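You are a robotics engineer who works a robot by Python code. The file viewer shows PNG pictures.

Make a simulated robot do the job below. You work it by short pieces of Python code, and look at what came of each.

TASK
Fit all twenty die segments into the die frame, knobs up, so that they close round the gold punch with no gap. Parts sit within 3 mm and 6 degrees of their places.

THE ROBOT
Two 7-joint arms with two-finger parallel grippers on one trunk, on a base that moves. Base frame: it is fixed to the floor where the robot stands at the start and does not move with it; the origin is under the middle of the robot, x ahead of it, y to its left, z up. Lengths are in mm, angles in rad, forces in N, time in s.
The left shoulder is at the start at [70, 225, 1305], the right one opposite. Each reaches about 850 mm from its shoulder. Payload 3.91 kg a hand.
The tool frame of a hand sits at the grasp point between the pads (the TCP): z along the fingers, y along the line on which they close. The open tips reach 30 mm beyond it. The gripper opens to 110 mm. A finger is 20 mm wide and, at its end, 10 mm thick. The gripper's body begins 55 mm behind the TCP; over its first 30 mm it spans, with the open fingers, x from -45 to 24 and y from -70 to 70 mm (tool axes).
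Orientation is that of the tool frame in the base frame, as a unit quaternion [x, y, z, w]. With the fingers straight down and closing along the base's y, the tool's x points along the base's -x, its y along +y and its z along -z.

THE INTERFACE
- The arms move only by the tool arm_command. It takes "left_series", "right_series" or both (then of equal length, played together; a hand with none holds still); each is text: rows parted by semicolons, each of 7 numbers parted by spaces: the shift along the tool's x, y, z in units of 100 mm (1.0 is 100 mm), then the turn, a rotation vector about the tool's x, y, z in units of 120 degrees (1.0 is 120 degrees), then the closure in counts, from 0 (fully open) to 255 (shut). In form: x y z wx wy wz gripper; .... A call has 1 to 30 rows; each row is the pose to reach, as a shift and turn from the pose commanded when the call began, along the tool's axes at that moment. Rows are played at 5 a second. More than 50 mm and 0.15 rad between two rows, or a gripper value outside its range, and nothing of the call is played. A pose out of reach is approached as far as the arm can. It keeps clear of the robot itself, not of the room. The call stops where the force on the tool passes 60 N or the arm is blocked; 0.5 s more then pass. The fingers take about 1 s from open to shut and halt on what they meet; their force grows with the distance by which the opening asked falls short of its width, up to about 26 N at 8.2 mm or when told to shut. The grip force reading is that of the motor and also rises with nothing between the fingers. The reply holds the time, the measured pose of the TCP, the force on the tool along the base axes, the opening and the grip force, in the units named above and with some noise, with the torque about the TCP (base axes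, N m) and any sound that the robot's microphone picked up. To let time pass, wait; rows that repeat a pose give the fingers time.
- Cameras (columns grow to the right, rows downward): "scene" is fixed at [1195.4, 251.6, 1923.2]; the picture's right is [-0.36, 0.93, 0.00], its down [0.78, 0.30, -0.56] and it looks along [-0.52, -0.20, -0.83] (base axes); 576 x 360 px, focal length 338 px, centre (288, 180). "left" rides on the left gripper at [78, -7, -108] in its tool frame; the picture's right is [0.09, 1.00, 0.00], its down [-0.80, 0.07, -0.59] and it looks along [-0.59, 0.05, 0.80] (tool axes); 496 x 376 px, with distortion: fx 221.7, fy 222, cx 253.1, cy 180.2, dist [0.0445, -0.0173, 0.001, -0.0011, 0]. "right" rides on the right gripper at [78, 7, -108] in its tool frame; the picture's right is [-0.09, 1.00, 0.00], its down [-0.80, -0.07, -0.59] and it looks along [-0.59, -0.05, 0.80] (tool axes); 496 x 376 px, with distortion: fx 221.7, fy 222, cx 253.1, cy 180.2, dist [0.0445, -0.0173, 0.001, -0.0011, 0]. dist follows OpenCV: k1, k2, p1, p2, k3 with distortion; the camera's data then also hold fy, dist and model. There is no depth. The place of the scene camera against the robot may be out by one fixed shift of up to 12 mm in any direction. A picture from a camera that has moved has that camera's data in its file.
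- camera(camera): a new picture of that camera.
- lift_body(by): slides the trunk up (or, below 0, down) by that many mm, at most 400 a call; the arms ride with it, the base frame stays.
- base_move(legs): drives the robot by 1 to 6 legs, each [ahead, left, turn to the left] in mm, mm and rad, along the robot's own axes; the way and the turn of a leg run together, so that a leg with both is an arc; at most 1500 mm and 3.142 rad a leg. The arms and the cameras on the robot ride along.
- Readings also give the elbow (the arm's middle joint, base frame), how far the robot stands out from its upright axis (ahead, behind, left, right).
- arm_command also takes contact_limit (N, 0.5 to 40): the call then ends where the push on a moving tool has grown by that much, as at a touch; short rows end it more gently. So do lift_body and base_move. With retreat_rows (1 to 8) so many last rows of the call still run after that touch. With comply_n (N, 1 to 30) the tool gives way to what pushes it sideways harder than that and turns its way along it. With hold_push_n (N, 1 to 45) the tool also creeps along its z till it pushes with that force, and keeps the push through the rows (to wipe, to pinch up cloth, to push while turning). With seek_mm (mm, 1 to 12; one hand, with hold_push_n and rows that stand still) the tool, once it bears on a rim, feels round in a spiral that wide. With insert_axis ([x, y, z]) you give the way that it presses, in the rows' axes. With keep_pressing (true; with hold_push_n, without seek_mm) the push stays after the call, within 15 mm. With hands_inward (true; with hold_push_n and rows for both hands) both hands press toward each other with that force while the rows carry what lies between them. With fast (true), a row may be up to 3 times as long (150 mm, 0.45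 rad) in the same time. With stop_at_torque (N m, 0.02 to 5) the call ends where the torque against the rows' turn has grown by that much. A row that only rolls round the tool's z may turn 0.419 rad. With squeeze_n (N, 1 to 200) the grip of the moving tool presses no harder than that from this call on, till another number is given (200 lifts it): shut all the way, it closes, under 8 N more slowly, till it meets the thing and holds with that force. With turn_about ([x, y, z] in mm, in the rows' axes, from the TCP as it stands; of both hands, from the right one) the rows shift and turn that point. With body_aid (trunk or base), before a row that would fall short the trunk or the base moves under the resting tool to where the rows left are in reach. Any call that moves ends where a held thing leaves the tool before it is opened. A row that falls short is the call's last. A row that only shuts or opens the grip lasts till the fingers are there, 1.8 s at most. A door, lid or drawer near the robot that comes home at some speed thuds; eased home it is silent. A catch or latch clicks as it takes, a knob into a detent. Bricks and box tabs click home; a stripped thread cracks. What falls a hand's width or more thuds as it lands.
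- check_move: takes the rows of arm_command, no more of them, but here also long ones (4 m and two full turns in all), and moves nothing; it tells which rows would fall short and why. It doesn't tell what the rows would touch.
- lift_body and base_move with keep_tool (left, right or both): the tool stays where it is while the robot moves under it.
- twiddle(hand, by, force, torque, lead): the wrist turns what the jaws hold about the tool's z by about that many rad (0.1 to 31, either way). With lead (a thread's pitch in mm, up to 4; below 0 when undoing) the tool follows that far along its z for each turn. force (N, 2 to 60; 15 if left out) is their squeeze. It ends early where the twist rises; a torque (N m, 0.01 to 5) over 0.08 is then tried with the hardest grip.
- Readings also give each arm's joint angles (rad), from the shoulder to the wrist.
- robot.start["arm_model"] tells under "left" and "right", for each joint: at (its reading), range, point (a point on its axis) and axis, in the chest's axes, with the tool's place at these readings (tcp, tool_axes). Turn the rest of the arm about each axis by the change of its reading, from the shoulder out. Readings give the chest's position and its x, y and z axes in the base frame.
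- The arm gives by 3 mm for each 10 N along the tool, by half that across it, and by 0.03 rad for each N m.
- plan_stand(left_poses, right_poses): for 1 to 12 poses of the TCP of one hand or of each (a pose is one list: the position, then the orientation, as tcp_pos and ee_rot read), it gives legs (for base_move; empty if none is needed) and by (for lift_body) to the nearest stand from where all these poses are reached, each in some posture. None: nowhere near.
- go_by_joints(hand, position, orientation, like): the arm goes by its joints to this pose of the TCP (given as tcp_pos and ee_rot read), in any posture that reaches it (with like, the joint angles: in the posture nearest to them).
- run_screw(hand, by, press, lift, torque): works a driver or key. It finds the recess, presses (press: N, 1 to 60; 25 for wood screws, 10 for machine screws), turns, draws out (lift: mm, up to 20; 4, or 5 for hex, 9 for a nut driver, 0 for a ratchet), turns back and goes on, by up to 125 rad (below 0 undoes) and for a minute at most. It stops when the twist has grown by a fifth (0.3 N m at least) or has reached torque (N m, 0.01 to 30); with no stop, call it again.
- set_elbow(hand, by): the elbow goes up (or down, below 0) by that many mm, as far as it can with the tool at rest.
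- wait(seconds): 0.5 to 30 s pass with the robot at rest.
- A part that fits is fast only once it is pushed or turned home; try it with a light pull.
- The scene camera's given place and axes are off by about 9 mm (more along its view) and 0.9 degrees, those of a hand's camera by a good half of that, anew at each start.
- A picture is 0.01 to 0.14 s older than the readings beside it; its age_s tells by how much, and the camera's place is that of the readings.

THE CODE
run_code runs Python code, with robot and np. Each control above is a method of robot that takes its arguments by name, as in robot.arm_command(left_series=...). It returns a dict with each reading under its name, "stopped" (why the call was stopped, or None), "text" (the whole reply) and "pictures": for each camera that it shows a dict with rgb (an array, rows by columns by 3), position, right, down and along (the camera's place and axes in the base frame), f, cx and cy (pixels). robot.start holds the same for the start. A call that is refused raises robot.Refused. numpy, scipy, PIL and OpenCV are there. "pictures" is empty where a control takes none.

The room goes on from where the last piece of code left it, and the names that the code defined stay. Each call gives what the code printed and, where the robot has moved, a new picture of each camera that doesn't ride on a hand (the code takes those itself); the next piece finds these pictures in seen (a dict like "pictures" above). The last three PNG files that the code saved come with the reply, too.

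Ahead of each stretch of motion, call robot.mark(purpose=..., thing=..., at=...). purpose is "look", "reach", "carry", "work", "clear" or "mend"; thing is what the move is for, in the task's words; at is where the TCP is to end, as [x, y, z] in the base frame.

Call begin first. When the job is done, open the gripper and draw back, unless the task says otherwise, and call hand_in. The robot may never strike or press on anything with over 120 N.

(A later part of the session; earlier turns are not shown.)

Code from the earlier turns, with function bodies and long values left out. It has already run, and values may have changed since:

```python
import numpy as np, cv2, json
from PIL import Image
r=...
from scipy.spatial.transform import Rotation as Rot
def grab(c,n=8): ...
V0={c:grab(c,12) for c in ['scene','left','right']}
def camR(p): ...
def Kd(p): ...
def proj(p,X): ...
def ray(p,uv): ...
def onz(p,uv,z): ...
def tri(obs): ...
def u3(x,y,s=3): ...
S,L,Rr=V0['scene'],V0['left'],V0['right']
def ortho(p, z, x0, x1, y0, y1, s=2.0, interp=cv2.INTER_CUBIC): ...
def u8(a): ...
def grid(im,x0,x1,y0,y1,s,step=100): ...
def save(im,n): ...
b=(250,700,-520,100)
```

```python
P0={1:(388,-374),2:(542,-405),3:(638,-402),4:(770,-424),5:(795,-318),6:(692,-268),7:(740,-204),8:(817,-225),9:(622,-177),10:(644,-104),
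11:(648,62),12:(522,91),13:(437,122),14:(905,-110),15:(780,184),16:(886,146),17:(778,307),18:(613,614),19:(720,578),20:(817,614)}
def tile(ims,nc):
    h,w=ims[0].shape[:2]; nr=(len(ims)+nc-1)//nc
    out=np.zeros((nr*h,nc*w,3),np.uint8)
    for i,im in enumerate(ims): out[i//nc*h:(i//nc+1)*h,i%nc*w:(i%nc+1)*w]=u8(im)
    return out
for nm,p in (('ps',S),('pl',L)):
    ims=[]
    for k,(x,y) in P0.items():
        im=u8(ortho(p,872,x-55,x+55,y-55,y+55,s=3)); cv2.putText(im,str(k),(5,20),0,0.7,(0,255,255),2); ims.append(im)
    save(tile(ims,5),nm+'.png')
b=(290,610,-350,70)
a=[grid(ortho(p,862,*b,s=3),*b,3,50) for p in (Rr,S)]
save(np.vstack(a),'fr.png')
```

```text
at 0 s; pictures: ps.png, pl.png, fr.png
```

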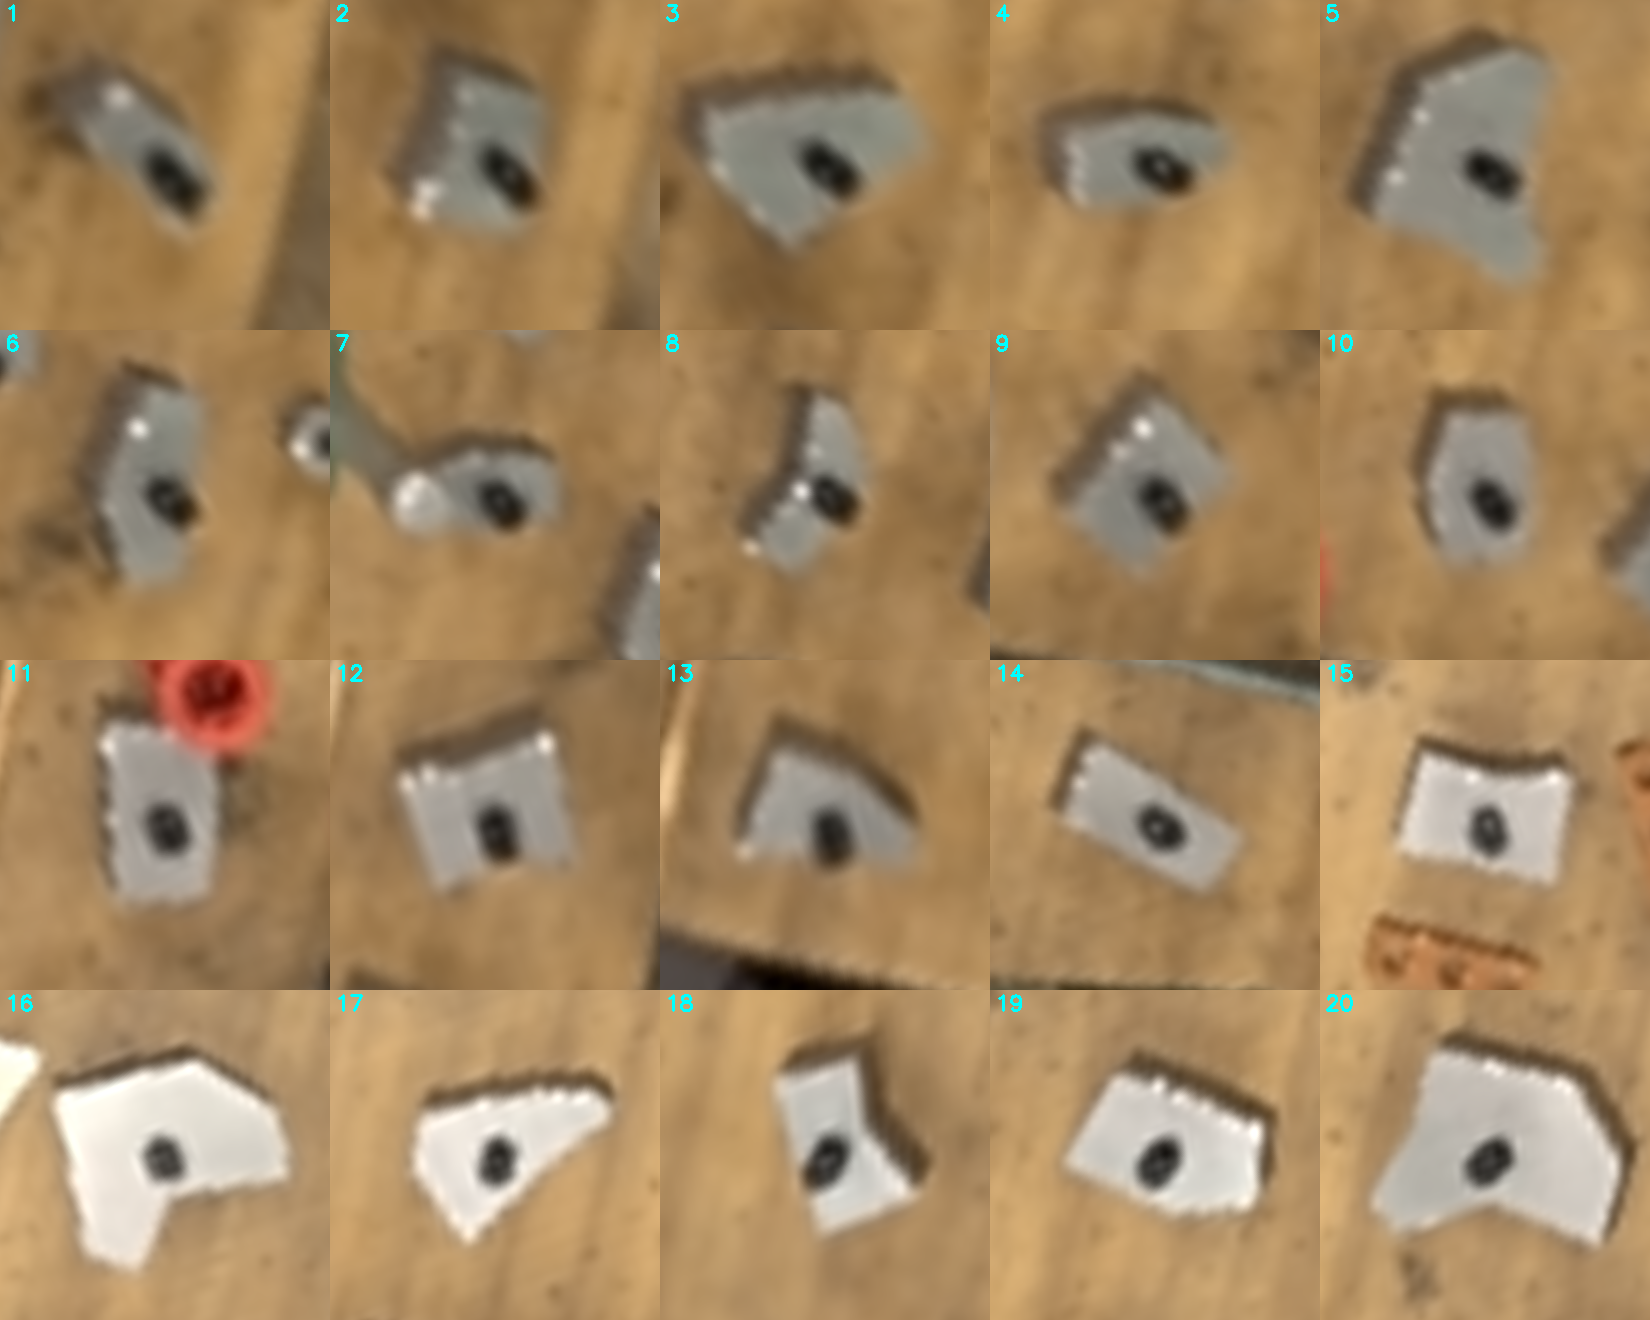

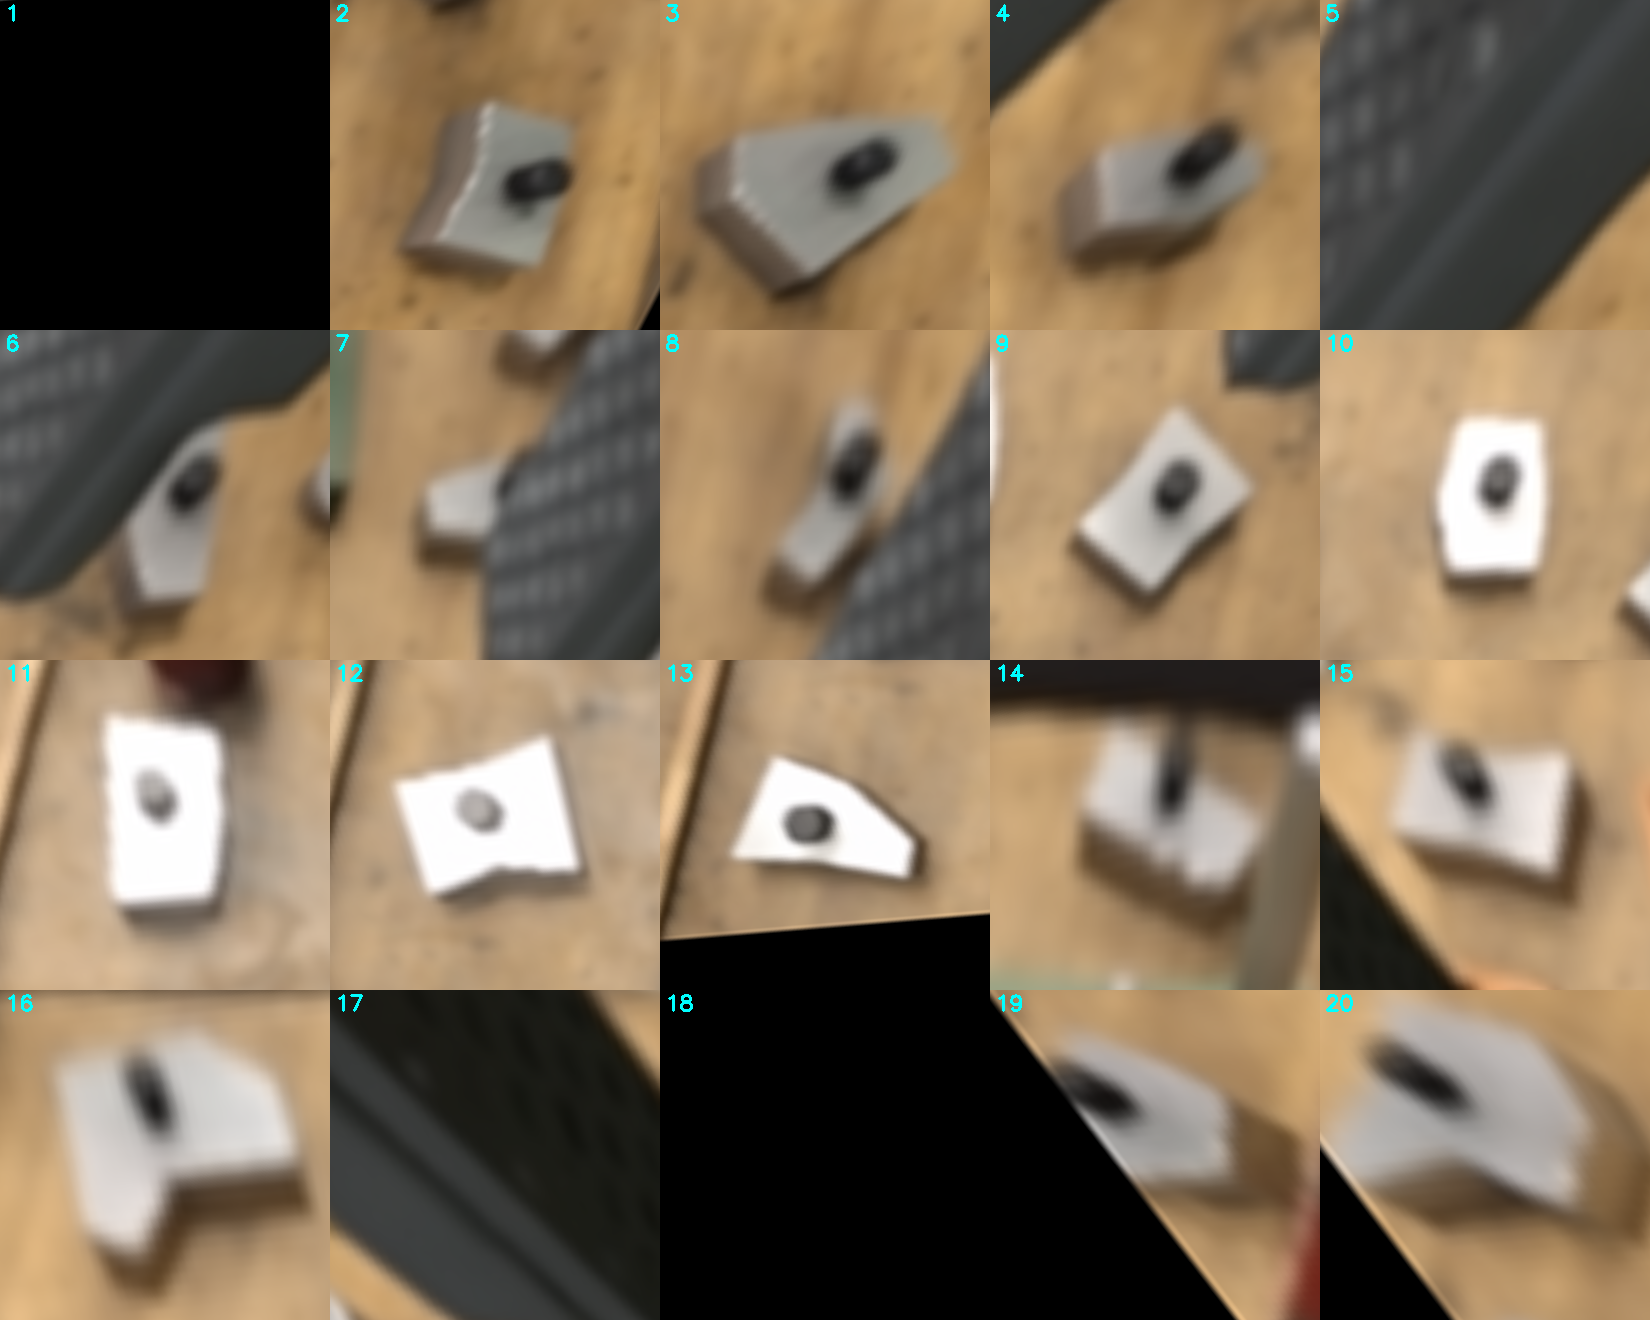

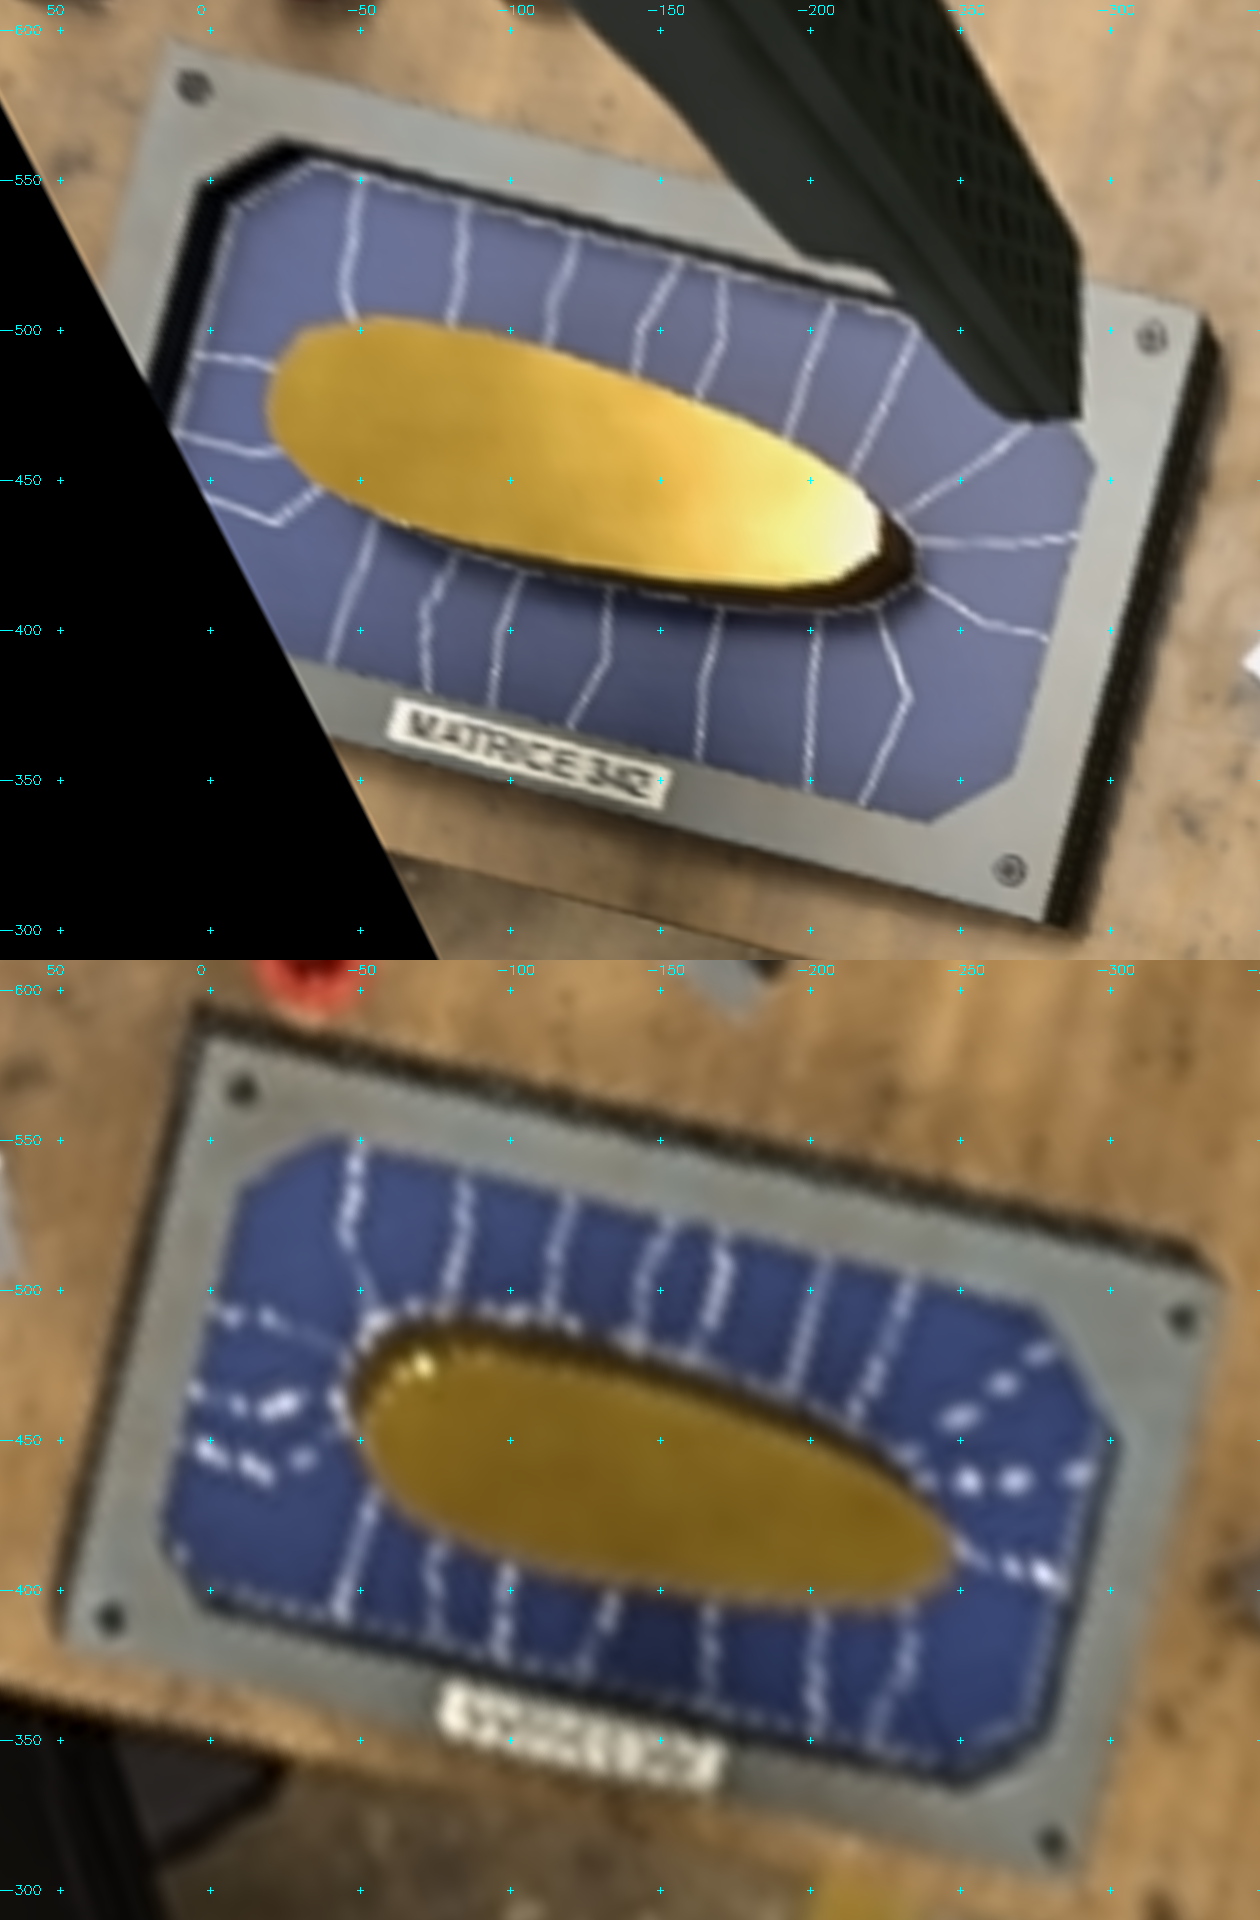

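```python
AM=robot.start['arm_model']
def Rdown(psi,tilt=0.0):
    # psi=0: tool x = -base x, y=+y ; psi = yaw about base z. tilt about tool y (>0: fingers lean away from the camera side, wrist toward camera side)
    R0=np.diag([-1.,1.,-1.])
    return Rot.from_euler('z',psi).as_matrix()@R0@Rot.from_euler('y',-tilt).as_matrix()
def q_of(R): return Rot.from_matrix(R).as_quat().tolist()
def pose7(p,psi,tilt=0): return [float(v) for v in p]+q_of(Rdown(psi,tilt))
for h in ['left','right']:
    pts=np.array(AM[h]['point']); print(h,np.linalg.norm(pts[3]-pts[1]),np.linalg.norm(pts[5]-pts[3]),np.linalg.norm(np.array(AM[h]['tcp'])-pts[5]))
fr=[pose7((530,-30,915),0),pose7((360,-250,915),0),pose7((480,-260,915),0),pose7((410,-15,915),0)]
for k,(x,y) in P0.items():
    out=[]
    for h in ['left','right']:
        try:
            r=robot.plan_stand(**{h+'_poses':[pose7((x,y,907),0)]})
            r2=robot.plan_stand(**{h+'_poses':[pose7((x,y,907),0)]+fr})
            out.append((h,r.get('legs'),r.get('by'),'|',r2.get('legs'),r2.get('by')))
        except Exception as e: out.append(str(e))
    print(k,(x,y),out)
print(r['text'])
```

```text
left 300.70472227751924 303.31894105050543 189.90508155391737
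right 300.593695875346 311.80277420189833 190.00357891366153
1 (388, -374) [('left', [[0.0, -225.0, 0.0]], 0.0, '|', [[0.0, -225.0, 0.0]], 0.0), ('right', [], 0.0, '|', [[75.0, 0.0, 0.0]], 0.0)]
2 (542, -405) [('left', [[0.0, -300.0, 0.0], [0.0, 0.0, -0.262]], -100.0, '|', [[0.0, -300.0, 0.0], [0.0, 0.0, -0.262]], -100.0), ('right', [], -100.0, '|', [[75.0, 0.0, 0.0]], 0.0)]
3 (638, -402) [('left', [[75.0, -75.0, 0.0], [0.0, 0.0, -1.047]], -100.0, '|', [[0.0, -375.0, 0.0], [0.0, 0.0, -0.524]], 0.0), ('right', [[75.0, -75.0, 0.0]], -100.0, '|', [[150.0, 75.0, 0.0]], 0.0)]
4 (770, -424) [('left', [[225.0, -675.0, 0.0]], 0.0, '|', [[225.0, -675.0, 0.0]], 0.0), ('right', [[75.0, -150.0, 0.0], [0.0, 0.0, 0.524]], -200.0, '|', [[75.0, -150.0, 0.0], [0.0, 0.0, 0.524]], 0.0)]
5 (795, -318) [('left', [[225.0, -675.0, 0.0]], -100.0, '|', [[225.0, -675.0, 0.0]], -100.0), ('right', [[150.0, 75.0, 0.0], [0.0, 0.0, 0.524]], -200.0, '|', [[150.0, 75.0, 0.0], [0.0, 0.0, 0.262]], 0.0)]
6 (692, -268) [('left', [[75.0, -150.0, 0.0], [0.0, 0.0, -0.524]], -200.0, '|', [[75.0, -150.0, 0.0], [0.0, 0.0, -0.524]], 0.0), ('right', [[150.0, 75.0, 0.0]], 0.0, '|', [[150.0, 75.0, 0.0]], 0.0)]
7 (740, -204) [('left', [[75.0, -75.0, 0.0], [0.0, 0.0, -1.047]], 0.0, '|', [[75.0, 0.0, 0.0], [0.0, 0.0, -1.047]], 0.0), ('right', [[150.0, 75.0, 0.0]], -100.0, '|', [[150.0, 75.0, 0.0], [0.0, 0.0, 0.262]], 0.0)]
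8 (817, -225) [('left', [[75.0, -150.0, 0.0], [0.0, 0.0, -1.047]], -200.0, '|', [[75.0, 0.0, 0.0], [0.0, 0.0, -1.047]], 0.0), ('right', [[150.0, 75.0, 0.0], [0.0, 0.0, 0.524]], -100.0, '|', [[150.0, 75.0, 0.0], [0.0, 0.0, 0.262]], 0.0)]
9 (622, -177) [('left', [[75.0, -75.0, 0.0], [0.0, 0.0, -0.262]], -100.0, '|', [[75.0, -150.0, 0.0], [0.0, 0.0, -0.262]], 0.0), ('right', [[75.0, 0.0, 0.0]], 0.0, '|', [[75.0, 0.0, 0.0]], 0.0)]
10 (644, -104) [('left', [[75.0, -75.0, 0.0], [0.0, 0.0, -0.262]], -100.0, '|', [[75.0, -150.0, 0.0], [0.0, 0.0, -0.262]], 0.0), ('right', [[75.0, 75.0, 0.0]], -100.0, '|', [[150.0, 75.0, 0.0]], 0.0)]
11 (648, 62) [('left', [[75.0, -75.0, 0.0]], -100.0, '|', [[75.0, -150.0, 0.0]], 0.0), ('right', [[75.0, 75.0, 0.0], [0.0, 0.0, 0.262]], 0.0, '|', [[150.0, 225.0, 0.0]], 0.0)]
12 (522, 91) [('left', [], 0.0, '|', [[75.0, -150.0, 0.0]], 0.0), ('right', [[75.0, 75.0, 0.0]], 0.0, '|', [[75.0, 0.0, 0.0]], 0.0)]
13 (437, 122) [('left', [], 0.0, '|', [[75.0, -150.0, 0.0]], 0.0), ('right', [], -100.0, '|', [[0.0, 0.0, 0.262]], 0.0)]
14 (905, -110) [('left', [[525.0, -750.0, 0.0]], -100.0, '|', [[150.0, 75.0, 0.0], [0.0, 0.0, -1.047]], 0.0), ('right', [[150.0, 75.0, 0.0], [0.0, 0.0, 1.047]], -200.0, '|', [[150.0, 75.0, 0.0], [0.0, 0.0, 1.047]], 100.0)]
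15 (780, 184) [('left', [[150.0, 75.0, 0.0], [0.0, 0.0, -0.262]], -100.0, '|', [[75.0, 0.0, 0.0], [0.0, 0.0, -0.524]], 0.0), ('right', [[225.0, 375.0, 0.0]], 0.0, '|', [[225.0, 375.0, 0.0]], 0.0)]
16 (886, 146) [('left', [[150.0, 75.0, 0.0], [0.0, 0.0, -1.047]], -100.0, '|', [[150.0, 75.0, 0.0], [0.0, 0.0, -1.047]], 0.0), ('right', [[150.0, 75.0, 0.0], [0.0, 0.0, 1.047]], -100.0, '|', [[225.0, 375.0, 0.0], [0.0, 0.0, 0.524]], 0.0)]
17 (778, 307) [('left', [[150.0, 75.0, 0.0], [0.0, 0.0, -0.262]], -100.0, '|', [[75.0, 0.0, 0.0], [0.0, 0.0, -0.524]], 0.0), ('right', [[150.0, 225.0, 0.0], [0.0, 0.0, 0.524]], -100.0, '|', [[225.0, 375.0, 0.0], [0.0, 0.0, 0.262]], 0.0)]
18 (613, 614) [('left', [[150.0, 150.0, 0.0]], 0.0, '|', [[150.0, 150.0, 0.0], [0.0, 0.0, -1.047]], 0.0), ('right', [[225.0, 525.0, 0.0]], 0.0, '|', [[225.0, 375.0, 0.0], [0.0, 0.0, 0.262]], 0.0)]
19 (720, 578) [('left', [[150.0, 225.0, 0.0]], -100.0, '|', [[150.0, 150.0, 0.0], [0.0, 0.0, -1.047]], 0.0), ('right', [[225.0, 375.0, 0.0], [0.0, 0.0, 0.524]], 0.0, '|', [[225.0, 375.0, 0.0], [0.0, 0.0, 0.524]], 0.0)]
20 (817, 614) [('left', [[225.0, 375.0, 0.0]], -100.0, '|', [[150.0, 225.0, 0.0], [0.0, 0.0, -1.047]], -200.0), ('right', [[225.0, 525.0, 0.0], [0.0, 0.0, 0.524]], 0.0, '|', [[225.0, 450.0, 0.0], [0.0, 0.0, 0.524]], -200.0)]
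legs: [[225.0, 525.0, 0.0], [0.0, 0.0, 0.524]]
by: 0.0
at 0 s; pictures: scene
```

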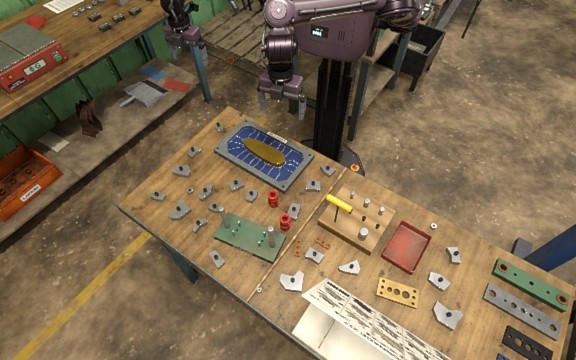

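```python
b=(-1300,1300,-1500,1500)
save(grid(ortho(S,0,*b,s=0.5),*b,0.5,200),'floor.png')
def rodr(a,t):
    K=np.array([[0,-a[2],a[1]],[a[2],0,-a[0]],[-a[1],a[0],0]]); return np.eye(3)+np.sin(t)*K+(1-np.cos(t))*K@K
class Arm:
    def __init__(s,h):
        m=AM[h]; s.at=np.array(m['at']); s.rng=np.array(m['range']); s.pt=np.array(m['point']); a=np.array(m['axis']); s.ax=a/np.linalg.norm(a,axis=1,keepdims=True)
        s.tcp=np.array(m['tcp']); R=np.array(m['tool_axes']).T; u,_,vt=np.linalg.svd(R); s.R=u@vt
    def fk(s,q):
        R=np.eye(3);t=np.zeros(3);P=[];A=[]
        for i in range(7):
            P.append(R@s.pt[i]+t);A.append(R@s.ax[i])
            Ri=rodr(s.ax[i],q[i]-s.at[i]); t=R@(s.pt[i]-Ri@s.pt[i])+t; R=R@Ri
        return R@s.tcp+t,R@s.R,np.array(P),np.array(A)
    def ik(s,p,R,q0,it=60,w=0.3):
        q=q0.copy(); mid=s.rng.mean(1); half=(s.rng[:,1]-s.rng[:,0])/2
        for k in range(it):
            pc,Rc,P,A=s.fk(q)
            e=np.r_[(p-pc)/300,Rot.from_matrix(R@Rc.T).as_rotvec()]
            J=np.vstack([np.cross(A,pc-P).T/300,A.T])
            n=np.linalg.norm(e)
            if n>0.4:e*=0.4/n
            Jp=J.T@np.linalg.inv(J@J.T+2e-4*np.eye(6))
            u=(q-mid)/half; g=-u**5/half
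            dq=Jp@e+(np.eye(7)-Jp@J)@g*(w if k<it-10 else 0)
            q=np.clip(q+dq,s.rng[:,0]+.02,s.rng[:,1]-.02)
        pc,Rc,P,A=s.fk(q)
        return q,np.linalg.norm(p-pc)+300*np.linalg.norm(Rot.from_matrix(R@Rc.T).as_rotvec()),P
ARM={h:Arm(h) for h in ['left','right']}
def to_chest(st,p,R):
    Rz=Rot.from_euler('z',st[2]).as_matrix()
    return Rz.T@(np.array(p,float)-np.array([st[0],st[1],st[3]]))-np.array([5,-3,0]),Rz.T@R
def feas(h,st,p,psi,q0=None):
    a=ARM[h]; pc,Rc=to_chest(st,p,Rdown(psi))
    best=None
    for q in ([q0] if q0 is not None else [np.array([1.0,1.2,-0.8,1.5,-0.8,0.9,0.]),np.array([1.0,1.2,0.8,1.5,0.8,0.9,0.]),a.at]):
        q,e,P=a.ik(pc,Rc,q,40)
        m=np.minimum(q-a.rng[:,0],a.rng[:,1]-q)
        sc=(e>2)*-10+m[:6].min()
        if best is None or sc>best[0]: best=(sc,q,e,P,m)
    return best
import time;t=time.time()
SL0={'nearR':(365,-255),'nearM':(385,-150),'nearL':(420,-20),'farL':(520,-25),'farM':(505,-150),'farR':(475,-250)}
st=(100,-130,0.4,1255)
for k,xy in list(SL0.items())+[(k,P0[k]) for k in range(1,15)]:
    b_=feas('right',st,(*xy,910),0.4)
    print(k,round(b_[2],1),np.round(b_[1],2),np.round(b_[4].min(),2),'elbow z',round(b_[3][3][2]+st[3]))
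print(time.time()-t)
```

```text
nearR 136.5 [-1.04  2.18  0.45  2.49 -0.96 -0.41  2.98] 0.02 elbow z 1331
nearM 169.7 [-1.13  2.55  0.92  2.46 -1.06 -0.2   2.98] 0.02 elbow z 1355
nearL 72.7 [ 1.39  0.34 -1.67  1.97 -1.45 -0.22  2.98] 0.02 elbow z 1202
farL 0.0 [ 1.64  0.4  -1.93  1.78 -1.23 -0.    2.94] 0.07 elbow z 1269
farM 0.0 [ 1.62  0.84 -1.93  2.13 -1.27 -0.14  2.83] 0.17 elbow z 1260
farR 0.0 [-0.9   2.18  0.4   2.39 -0.9  -0.13  2.73] 0.13 elbow z 1353
1 98.7 [ 0.28  2.07 -1.1   2.49 -0.73 -0.31  2.13] 0.02 elbow z 1383
2 0.0 [ 0.07  1.87 -0.6   2.14 -0.97 -0.01  2.04] 0.37 elbow z 1336
3 0.0 [-0.64  1.99  0.07  1.81 -0.91  0.19  2.03] 0.51 elbow z 1343
4 0.0 [ 1.32  1.08 -1.46  0.96 -1.41 -0.03  1.45] 0.05 elbow z 1220
5 0.0 [ 1.42  0.83 -1.62  0.87 -1.39  0.03  1.61] 0.07 elbow z 1225
6 0.0 [ 1.49  1.04 -1.73  1.53 -1.34 -0.03  2.06] 0.12 elbow z 1240
7 0.0 [ 1.54  0.76 -1.81  1.22 -1.32  0.07  2.05] 0.15 elbow z 1245
8 8.9 [ 1.38  0.49 -1.38  0.45 -1.45 -0.16  1.51] 0.02 elbow z 1208
9 0.0 [ 1.59  0.89 -1.87  1.76 -1.29 -0.04  2.44] 0.18 elbow z 1254
10 0.0 [ 1.61  0.63 -1.91  1.54 -1.26  0.05  2.49] 0.21 elbow z 1261
11 0.0 [ 1.49  0.06 -1.76  0.88 -1.37  0.07  2.4 ] 0.09 elbow z 1229
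12 0.0 [ 1.58  0.03 -1.87  1.33 -1.28  0.09  2.88] 0.13 elbow z 1254
13 13.3 [ 1.46 -0.09 -1.72  1.36 -1.41 -0.08  2.98] 0.02 elbow z 1221
14 207.3 [ 1.65  0.15  2.55  0.47  0.91  1.05 -2.35] 0.02 elbow z 1264
2.1538939476013184
at 0 s; pictures: floor.png
```

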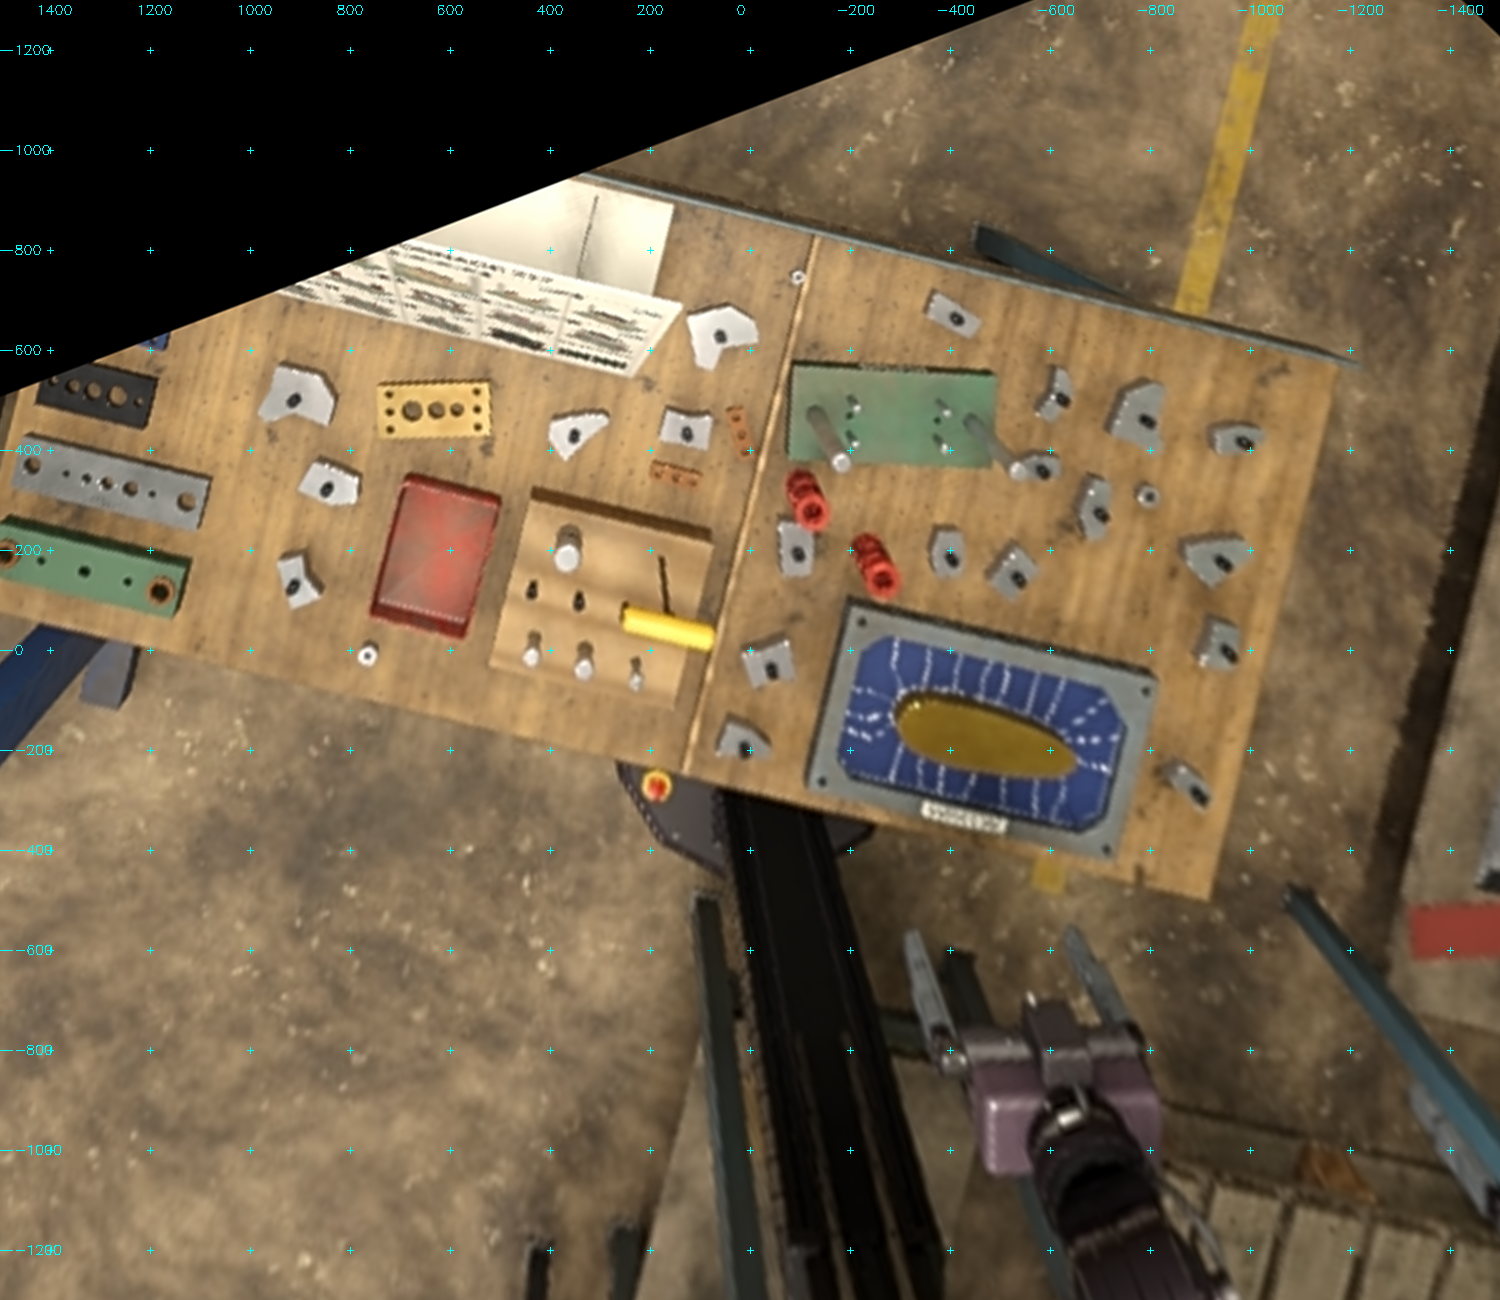

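```python
def rodrN(a,t):
    K=np.array([[0,-a[2],a[1]],[a[2],0,-a[0]],[-a[1],a[0],0]]); return np.eye(3)+np.sin(t)[:,None,None]*K+(1-np.cos(t))[:,None,None]*(K@K)
def fkN(s,Q):
    n=len(Q);R=np.tile(np.eye(3),(n,1,1));t=np.zeros((n,3));P=[];A=[]
    for i in range(7):
        P.append(R@s.pt[i]+t);A.append(R@s.ax[i])
        Ri=rodrN(s.ax[i],Q[:,i]-s.at[i]); t=np.einsum('nij,nj->ni',R,s.pt[i]-Ri@s.pt[i])+t; R=R@Ri
    return R@s.tcp+t,R@s.R,np.stack(P,1),np.stack(A,1)
def ikN(s,p,Q0,it=80):
    Q=Q0.copy(); mid=s.rng.mean(1); half=(s.rng[:,1]-s.rng[:,0])/2
    for k in range(it):
        pc,Rc,P,A=fkN(s,Q)
        z=Rc[:,:,2]; er=np.cross(z,[0,0,-1.])
        e=np.c_[(p-pc)/300,er[:,:2]]
        J=np.concatenate([np.cross(A,pc[:,None]-P).transpose(0,2,1)/300,A.transpose(0,2,1)[:,:2]],1)[:,:,:6]
        n=np.linalg.norm(e,axis=1,keepdims=True); e=e*np.minimum(1,0.3/np.maximum(n,1e-9))
        Jp=J.transpose(0,2,1)@np.linalg.inv(J@J.transpose(0,2,1)+3e-4*np.eye(5))
        m1=(Q-s.rng[:,0])[:,:6];m2=(s.rng[:,1]-Q)[:,:6]
        g=(np.exp(-m1/0.15)-np.exp(-m2/0.15))*(0.15 if k<it-10 else 0)
        dq=np.einsum('nij,nj->ni',Jp,e)+np.einsum('nij,nj->ni',np.eye(6)-Jp@J,g)
        Q[:,:6]+=dq; Q=np.clip(Q,s.rng[:,0]+.01,s.rng[:,1]-.01)
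    pc,Rc,P,A=fkN(s,Q)
    err=np.linalg.norm(p-pc,axis=1)+300*np.linalg.norm(np.cross(Rc[:,:,2],[0,0,-1.]),axis=1)
    m=np.minimum(Q-s.rng[:,0],s.rng[:,1]-Q)[:,:6].min(1)
    return Q,np.where(err<2,m,-0.1),P
gx=np.arange(-400,801,25.);gy=np.arange(-900,451,25.)
GX,GY=np.meshgrid(gx,gy,indexing='ij')
MAP={}
ims=[]
for dz in [-250,-300,-350,-400,-450,-500]:
    p=np.c_[GX.ravel(),GY.ravel(),np.full(GX.size,dz)]
    best=None
    for q0 in (ARM['right'].at,np.array([1.5,0.9,-1.8,1.6,-1.2,0,0])):
        Q,m,P=ikN(ARM['right'],p,np.tile(q0,(len(p),1)))
        best=m if best is None else np.maximum(best,m)
    MAP[dz]=best.reshape(GX.shape)
    im=cv2.applyColorMap(u8((MAP[dz][::-1,::-1]+0.1)/0.7*255),cv2.COLORMAP_JET)[...,::-1]
    im=cv2.resize(im,None,fx=10,fy=10,interpolation=cv2.INTER_NEAREST)
    im=grid(im,-412.5,812.5,-912.5,462.5,0.4,200); cv2.putText(im,str(dz),(40,470),0,0.8,(255,255,255),2); ims.append(im)
save(tile(ims,3),'map.png')
```

```text
at 0 s; pictures: map.png
```

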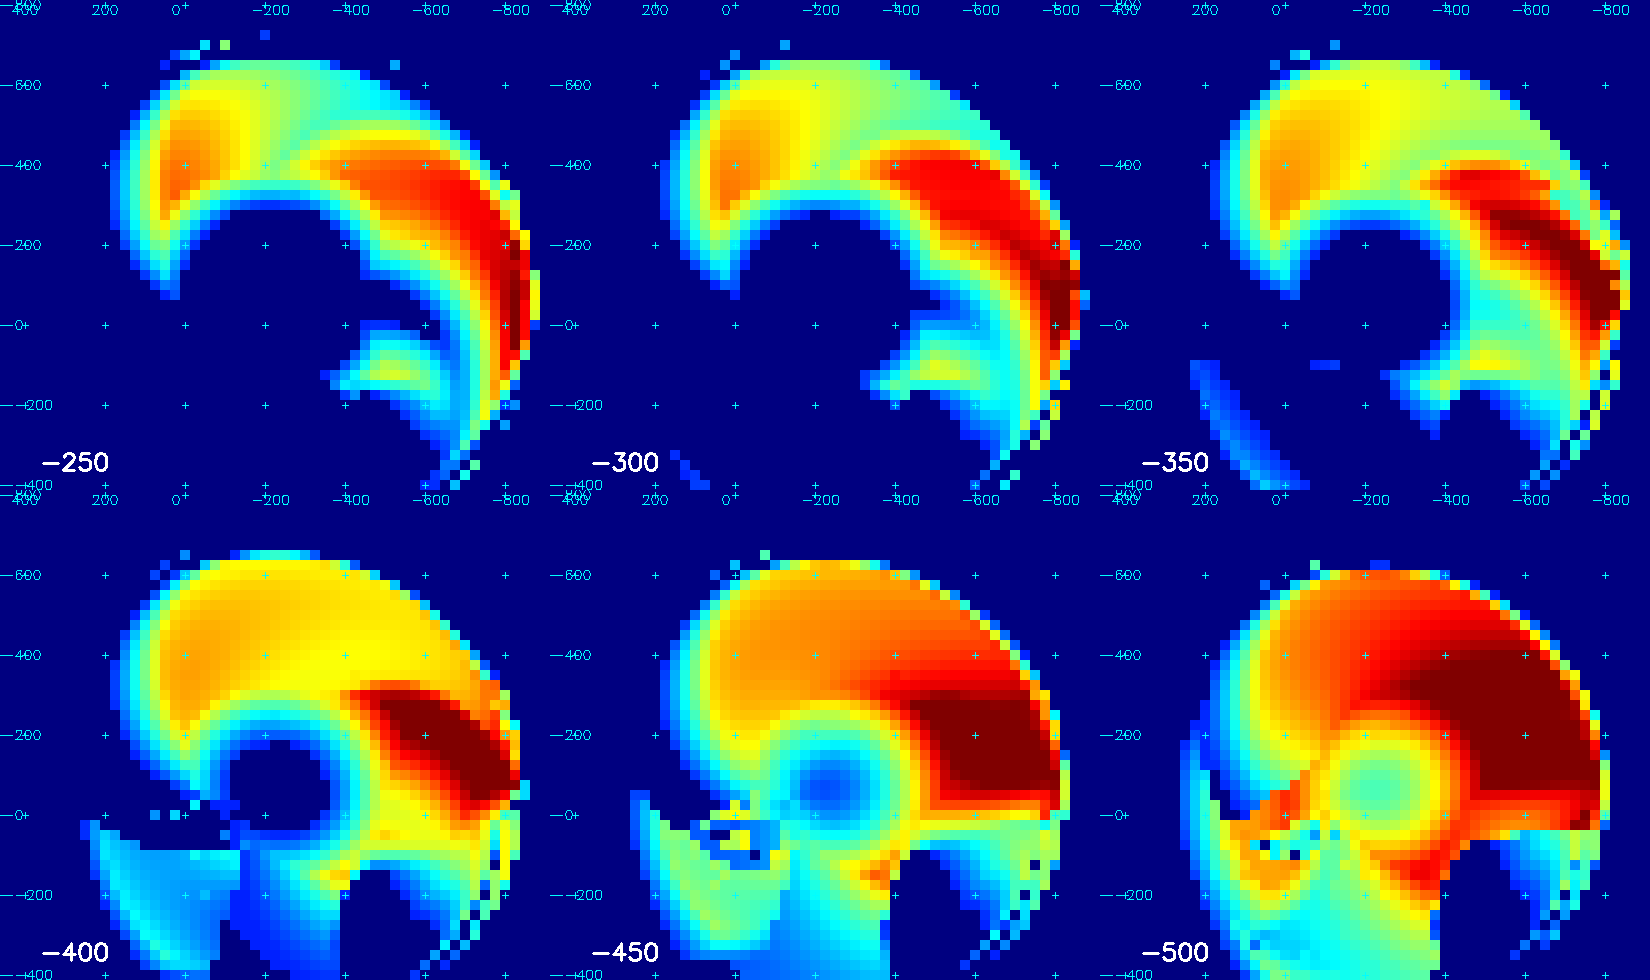

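```python
def f3(c,r): return np.array([610-r/3,70-c/3])
Dpx=[[(360,175),(345,295),(378,360)],[(465,200),(462,275),(447,345)],[(577,230),(553,295),(550,355)],[(680,258),(643,325),(637,385)],
[(718,268),(724,335),(697,402)],[(835,298),(808,365),(785,440)],[(920,322),(878,408),(852,472)],[(1050,410),(975,465),(897,515)],
[(1095,535),(1000,544),(915,541)],[(1068,642),(980,622),(918,583)],[(857,817),(908,698),(881,613)],[(807,804),(811,700),(818,610)],
[(700,777),(703,680),(719,608)],[(565,742),(605,660),(608,590)],[(490,722),(498,630),(520,570)],[(429,706),(424,610),(457,552)],
[(327,680),(347,600),(377,520)],[(162,482),(277,523),(345,465)],[(174,432),(262,454),(335,440)],[(194,355),(265,358),(345,400)]]
DIV=np.array([[f3(*p) for p in d] for d in Dpx])
COR={19:[f3(232,208),f3(310,160)],6:[f3(1025,350)],7:[f3(1108,480)],9:[f3(1030,795),f3(950,842)],16:[f3(185,643),f3(135,572)]}
def slotpoly(i):
    a=DIV[i];b=DIV[(i+1)%20]
    return np.array([a[2],a[1],a[0]]+list(COR.get(i,[]))+[b[0],b[1],b[2]])
def centroid(P):
    x,y=P.T;x1,y1=np.roll(x,-1),np.roll(y,-1);c=x*y1-x1*y;A=c.sum()/2
    return np.array([((x+x1)*c).sum(),((y+y1)*c).sum()])/(6*A),abs(A)
def R2(t): return np.array([[np.cos(t),-np.sin(t)],[np.sin(t),np.cos(t)]])
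def rast(P,s=3,h=55):
    m=np.zeros((2*h*s,2*h*s),np.uint8); pts=np.c_[(h-P[:,1])*s-.5,(h-P[:,0])*s-.5]
    cv2.fillPoly(m,[np.round(pts*16).astype(np.int32)],1,shift=4); return m
from scipy import ndimage as ndi
def pmask(p,k,z=872):
    x,y=P0[k]; im=ortho(p,z,x-55,x+55,y-55,y+55,s=3)
    sat=(im[...,0]-im[...,2])/(im[...,0]+1); v=im.mean(2)
    m=((sat<0.24)&(v>95))|(v<55)
    m=ndi.binary_fill_holes(ndi.binary_closing(m,iterations=3)); m=ndi.binary_opening(m,iterations=4)
    lab,n=ndi.label(m); l=np.bincount(lab[130:200,130:200].ravel())[1:].argmax()+1
    return lab==l,im
src={k:S for k in P0}
for k in (2,3,4,9,10,11,12,13,15): src[k]=L
for k in (1,2,3): src[k]=Rr
SC=np.zeros((20,20,180));ims=[];PC={}
for k in P0:
    m,im=pmask(src[k],k)
    r,c=np.nonzero(m); cen=np.array([55-(r.mean()+.5)/3,55-(c.mean()+.5)/3]); PC[k]=cen
    for i in range(20):
        P=slotpoly(i); P=P-centroid(P)[0]
        for j in range(180):
            q=rast(P@R2(np.radians(2*j)).T*0.97+cen)>0
            SC[k-1,i,j]=(q&m).sum()/(q|m).sum()
from scipy.optimize import linear_sum_assignment
ri,ci=linear_sum_assignment(-SC.max(2))
for k in P0:
    i=ci[k-1]; j=SC[k-1,i].argmax(); o=np.argsort(-SC[k-1].max(1))[:3]
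    print(k,'slot',i,np.round(centroid(slotpoly(i))[0]),'ang',2*j,round(SC[k-1,i,j],2),'flip',round(np.roll(SC[k-1,i],-j)[70:110].max(),2),[(int(a),int(2*SC[k-1,a].argmax()),round(SC[k-1,a].max(),2)) for a in o])
    m,im=pmask(src[k],k); im=u8(im)
    P=slotpoly(i); P=(P-centroid(P)[0])@R2(np.radians(2*j)).T+PC[k]
    cv2.polylines(im,[np.c_[(55-P[:,1])*3,(55-P[:,0])*3].astype(np.int32)],True,(255,0,0),1); cv2.putText(im,f'{k}>{i}',(5,20),0,0.7,(0,255,255),2); ims.append(im)
save(tile(ims,5),'m.png')
b=(290,610,-350,70)
im=grid(ortho(Rr,862,*b,s=3),*b,3,50)
for i in range(20):
    P=slotpoly(i); cv2.polylines(im,[np.c_[(70-P[:,1])*3,(610-P[:,0])*3].astype(np.int32)],True,(255,0,0),1); c=centroid(P)[0]; cv2.putText(im,str(i),(int((70-c[1])*3)-10,int((610-c[0])*3)),0,0.7,(255,255,0),2)
save(im,'fr.png')
```

```text
1 slot 1 [516. -99.] ang 68 0.74 flip 0.73 [(13, 62, np.float64(0.82)), (0, 232, np.float64(0.82)), (11, 242, np.float64(0.77))]
2 slot 4 [ 493. -184.] ang 178 0.78 flip 0.74 [(12, 356, np.float64(0.92)), (0, 172, np.float64(0.86)), (13, 178, np.float64(0.83))]
3 slot 10 [ 374. -214.] ang 288 0.52 flip 0.5 [(19, 88, np.float64(0.78)), (16, 356, np.float64(0.75)), (9, 276, np.float64(0.73))]
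4 slot 18 [475. -15.] ang 16 0.7 flip 0.59 [(18, 16, np.float64(0.7)), (8, 196, np.float64(0.66)), (10, 106, np.float64(0.63))]
5 slot 19 [516. -27.] ang 352 0.92 flip 0.63 [(19, 352, np.float64(0.92)), (16, 264, np.float64(0.81)), (9, 178, np.float64(0.78))]
6 slot 14 [399. -85.] ang 358 0.67 flip 0.59 [(10, 176, np.float64(0.77)), (15, 356, np.float64(0.71)), (8, 260, np.float64(0.69))]
7 slot 3 [ 499. -158.] ang 296 0.63 flip 0.62 [(14, 288, np.float64(0.69)), (17, 196, np.float64(0.66)), (5, 306, np.float64(0.65))]
8 slot 17 [452. -14.] ang 70 0.89 flip 0.61 [(17, 70, np.float64(0.89)), (14, 164, np.float64(0.78)), (18, 250, np.float64(0.71))]
9 slot 0 [521. -65.] ang 324 0.9 flip 0.87 [(12, 148, np.float64(0.93)), (0, 324, np.float64(0.9)), (11, 142, np.float64(0.86))]
10 slot 13 [ 392. -113.] ang 196 0.85 flip 0.85 [(0, 180, np.float64(0.89)), (12, 8, np.float64(0.85)), (13, 196, np.float64(0.85))]
11 slot 2 [ 509. -132.] ang 258 0.33 flip 0.33 [(9, 228, np.float64(0.8)), (16, 306, np.float64(0.78)), (19, 38, np.float64(0.71))]
12 slot 6 [ 472. -245.] ang 320 0.8 flip 0.75 [(6, 320, np.float64(0.8)), (19, 106, np.float64(0.79)), (16, 20, np.float64(0.75))]
13 slot 8 [ 416. -267.] ang 172 0.85 flip 0.64 [(7, 142, np.float64(0.86)), (8, 172, np.float64(0.85)), (0, 80, np.float64(0.82))]
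14 slot 5 [ 483. -213.] ang 82 0.89 flip 0.83 [(5, 82, np.float64(0.89)), (15, 250, np.float64(0.84)), (10, 240, np.float64(0.83))]
15 slot 12 [ 382. -147.] ang 92 0.89 flip 0.8 [(12, 92, np.float64(0.89)), (11, 82, np.float64(0.88)), (0, 264, np.float64(0.84))]
16 slot 16 [419. -16.] ang 210 0.94 flip 0.64 [(16, 210, np.float64(0.94)), (9, 126, np.float64(0.91)), (19, 296, np.float64(0.83))]
17 slot 7 [ 445. -269.] ang 188 0.88 flip 0.64 [(7, 188, np.float64(0.88)), (11, 314, np.float64(0.8)), (6, 152, np.float64(0.79))]
18 slot 15 [405. -60.] ang 36 0.85 flip 0.78 [(15, 36, np.float64(0.85)), (13, 216, np.float64(0.79)), (5, 46, np.float64(0.78))]
19 slot 11 [ 376. -183.] ang 256 0.88 flip 0.84 [(11, 256, np.float64(0.88)), (0, 76, np.float64(0.82)), (6, 114, np.float64(0.82))]
20 slot 9 [ 371. -250.] ang 92 0.95 flip 0.65 [(9, 92, np.float64(0.95)), (16, 176, np.float64(0.9)), (19, 264, np.float64(0.8))]
at 0 s; pictures: m.png, fr.png
```

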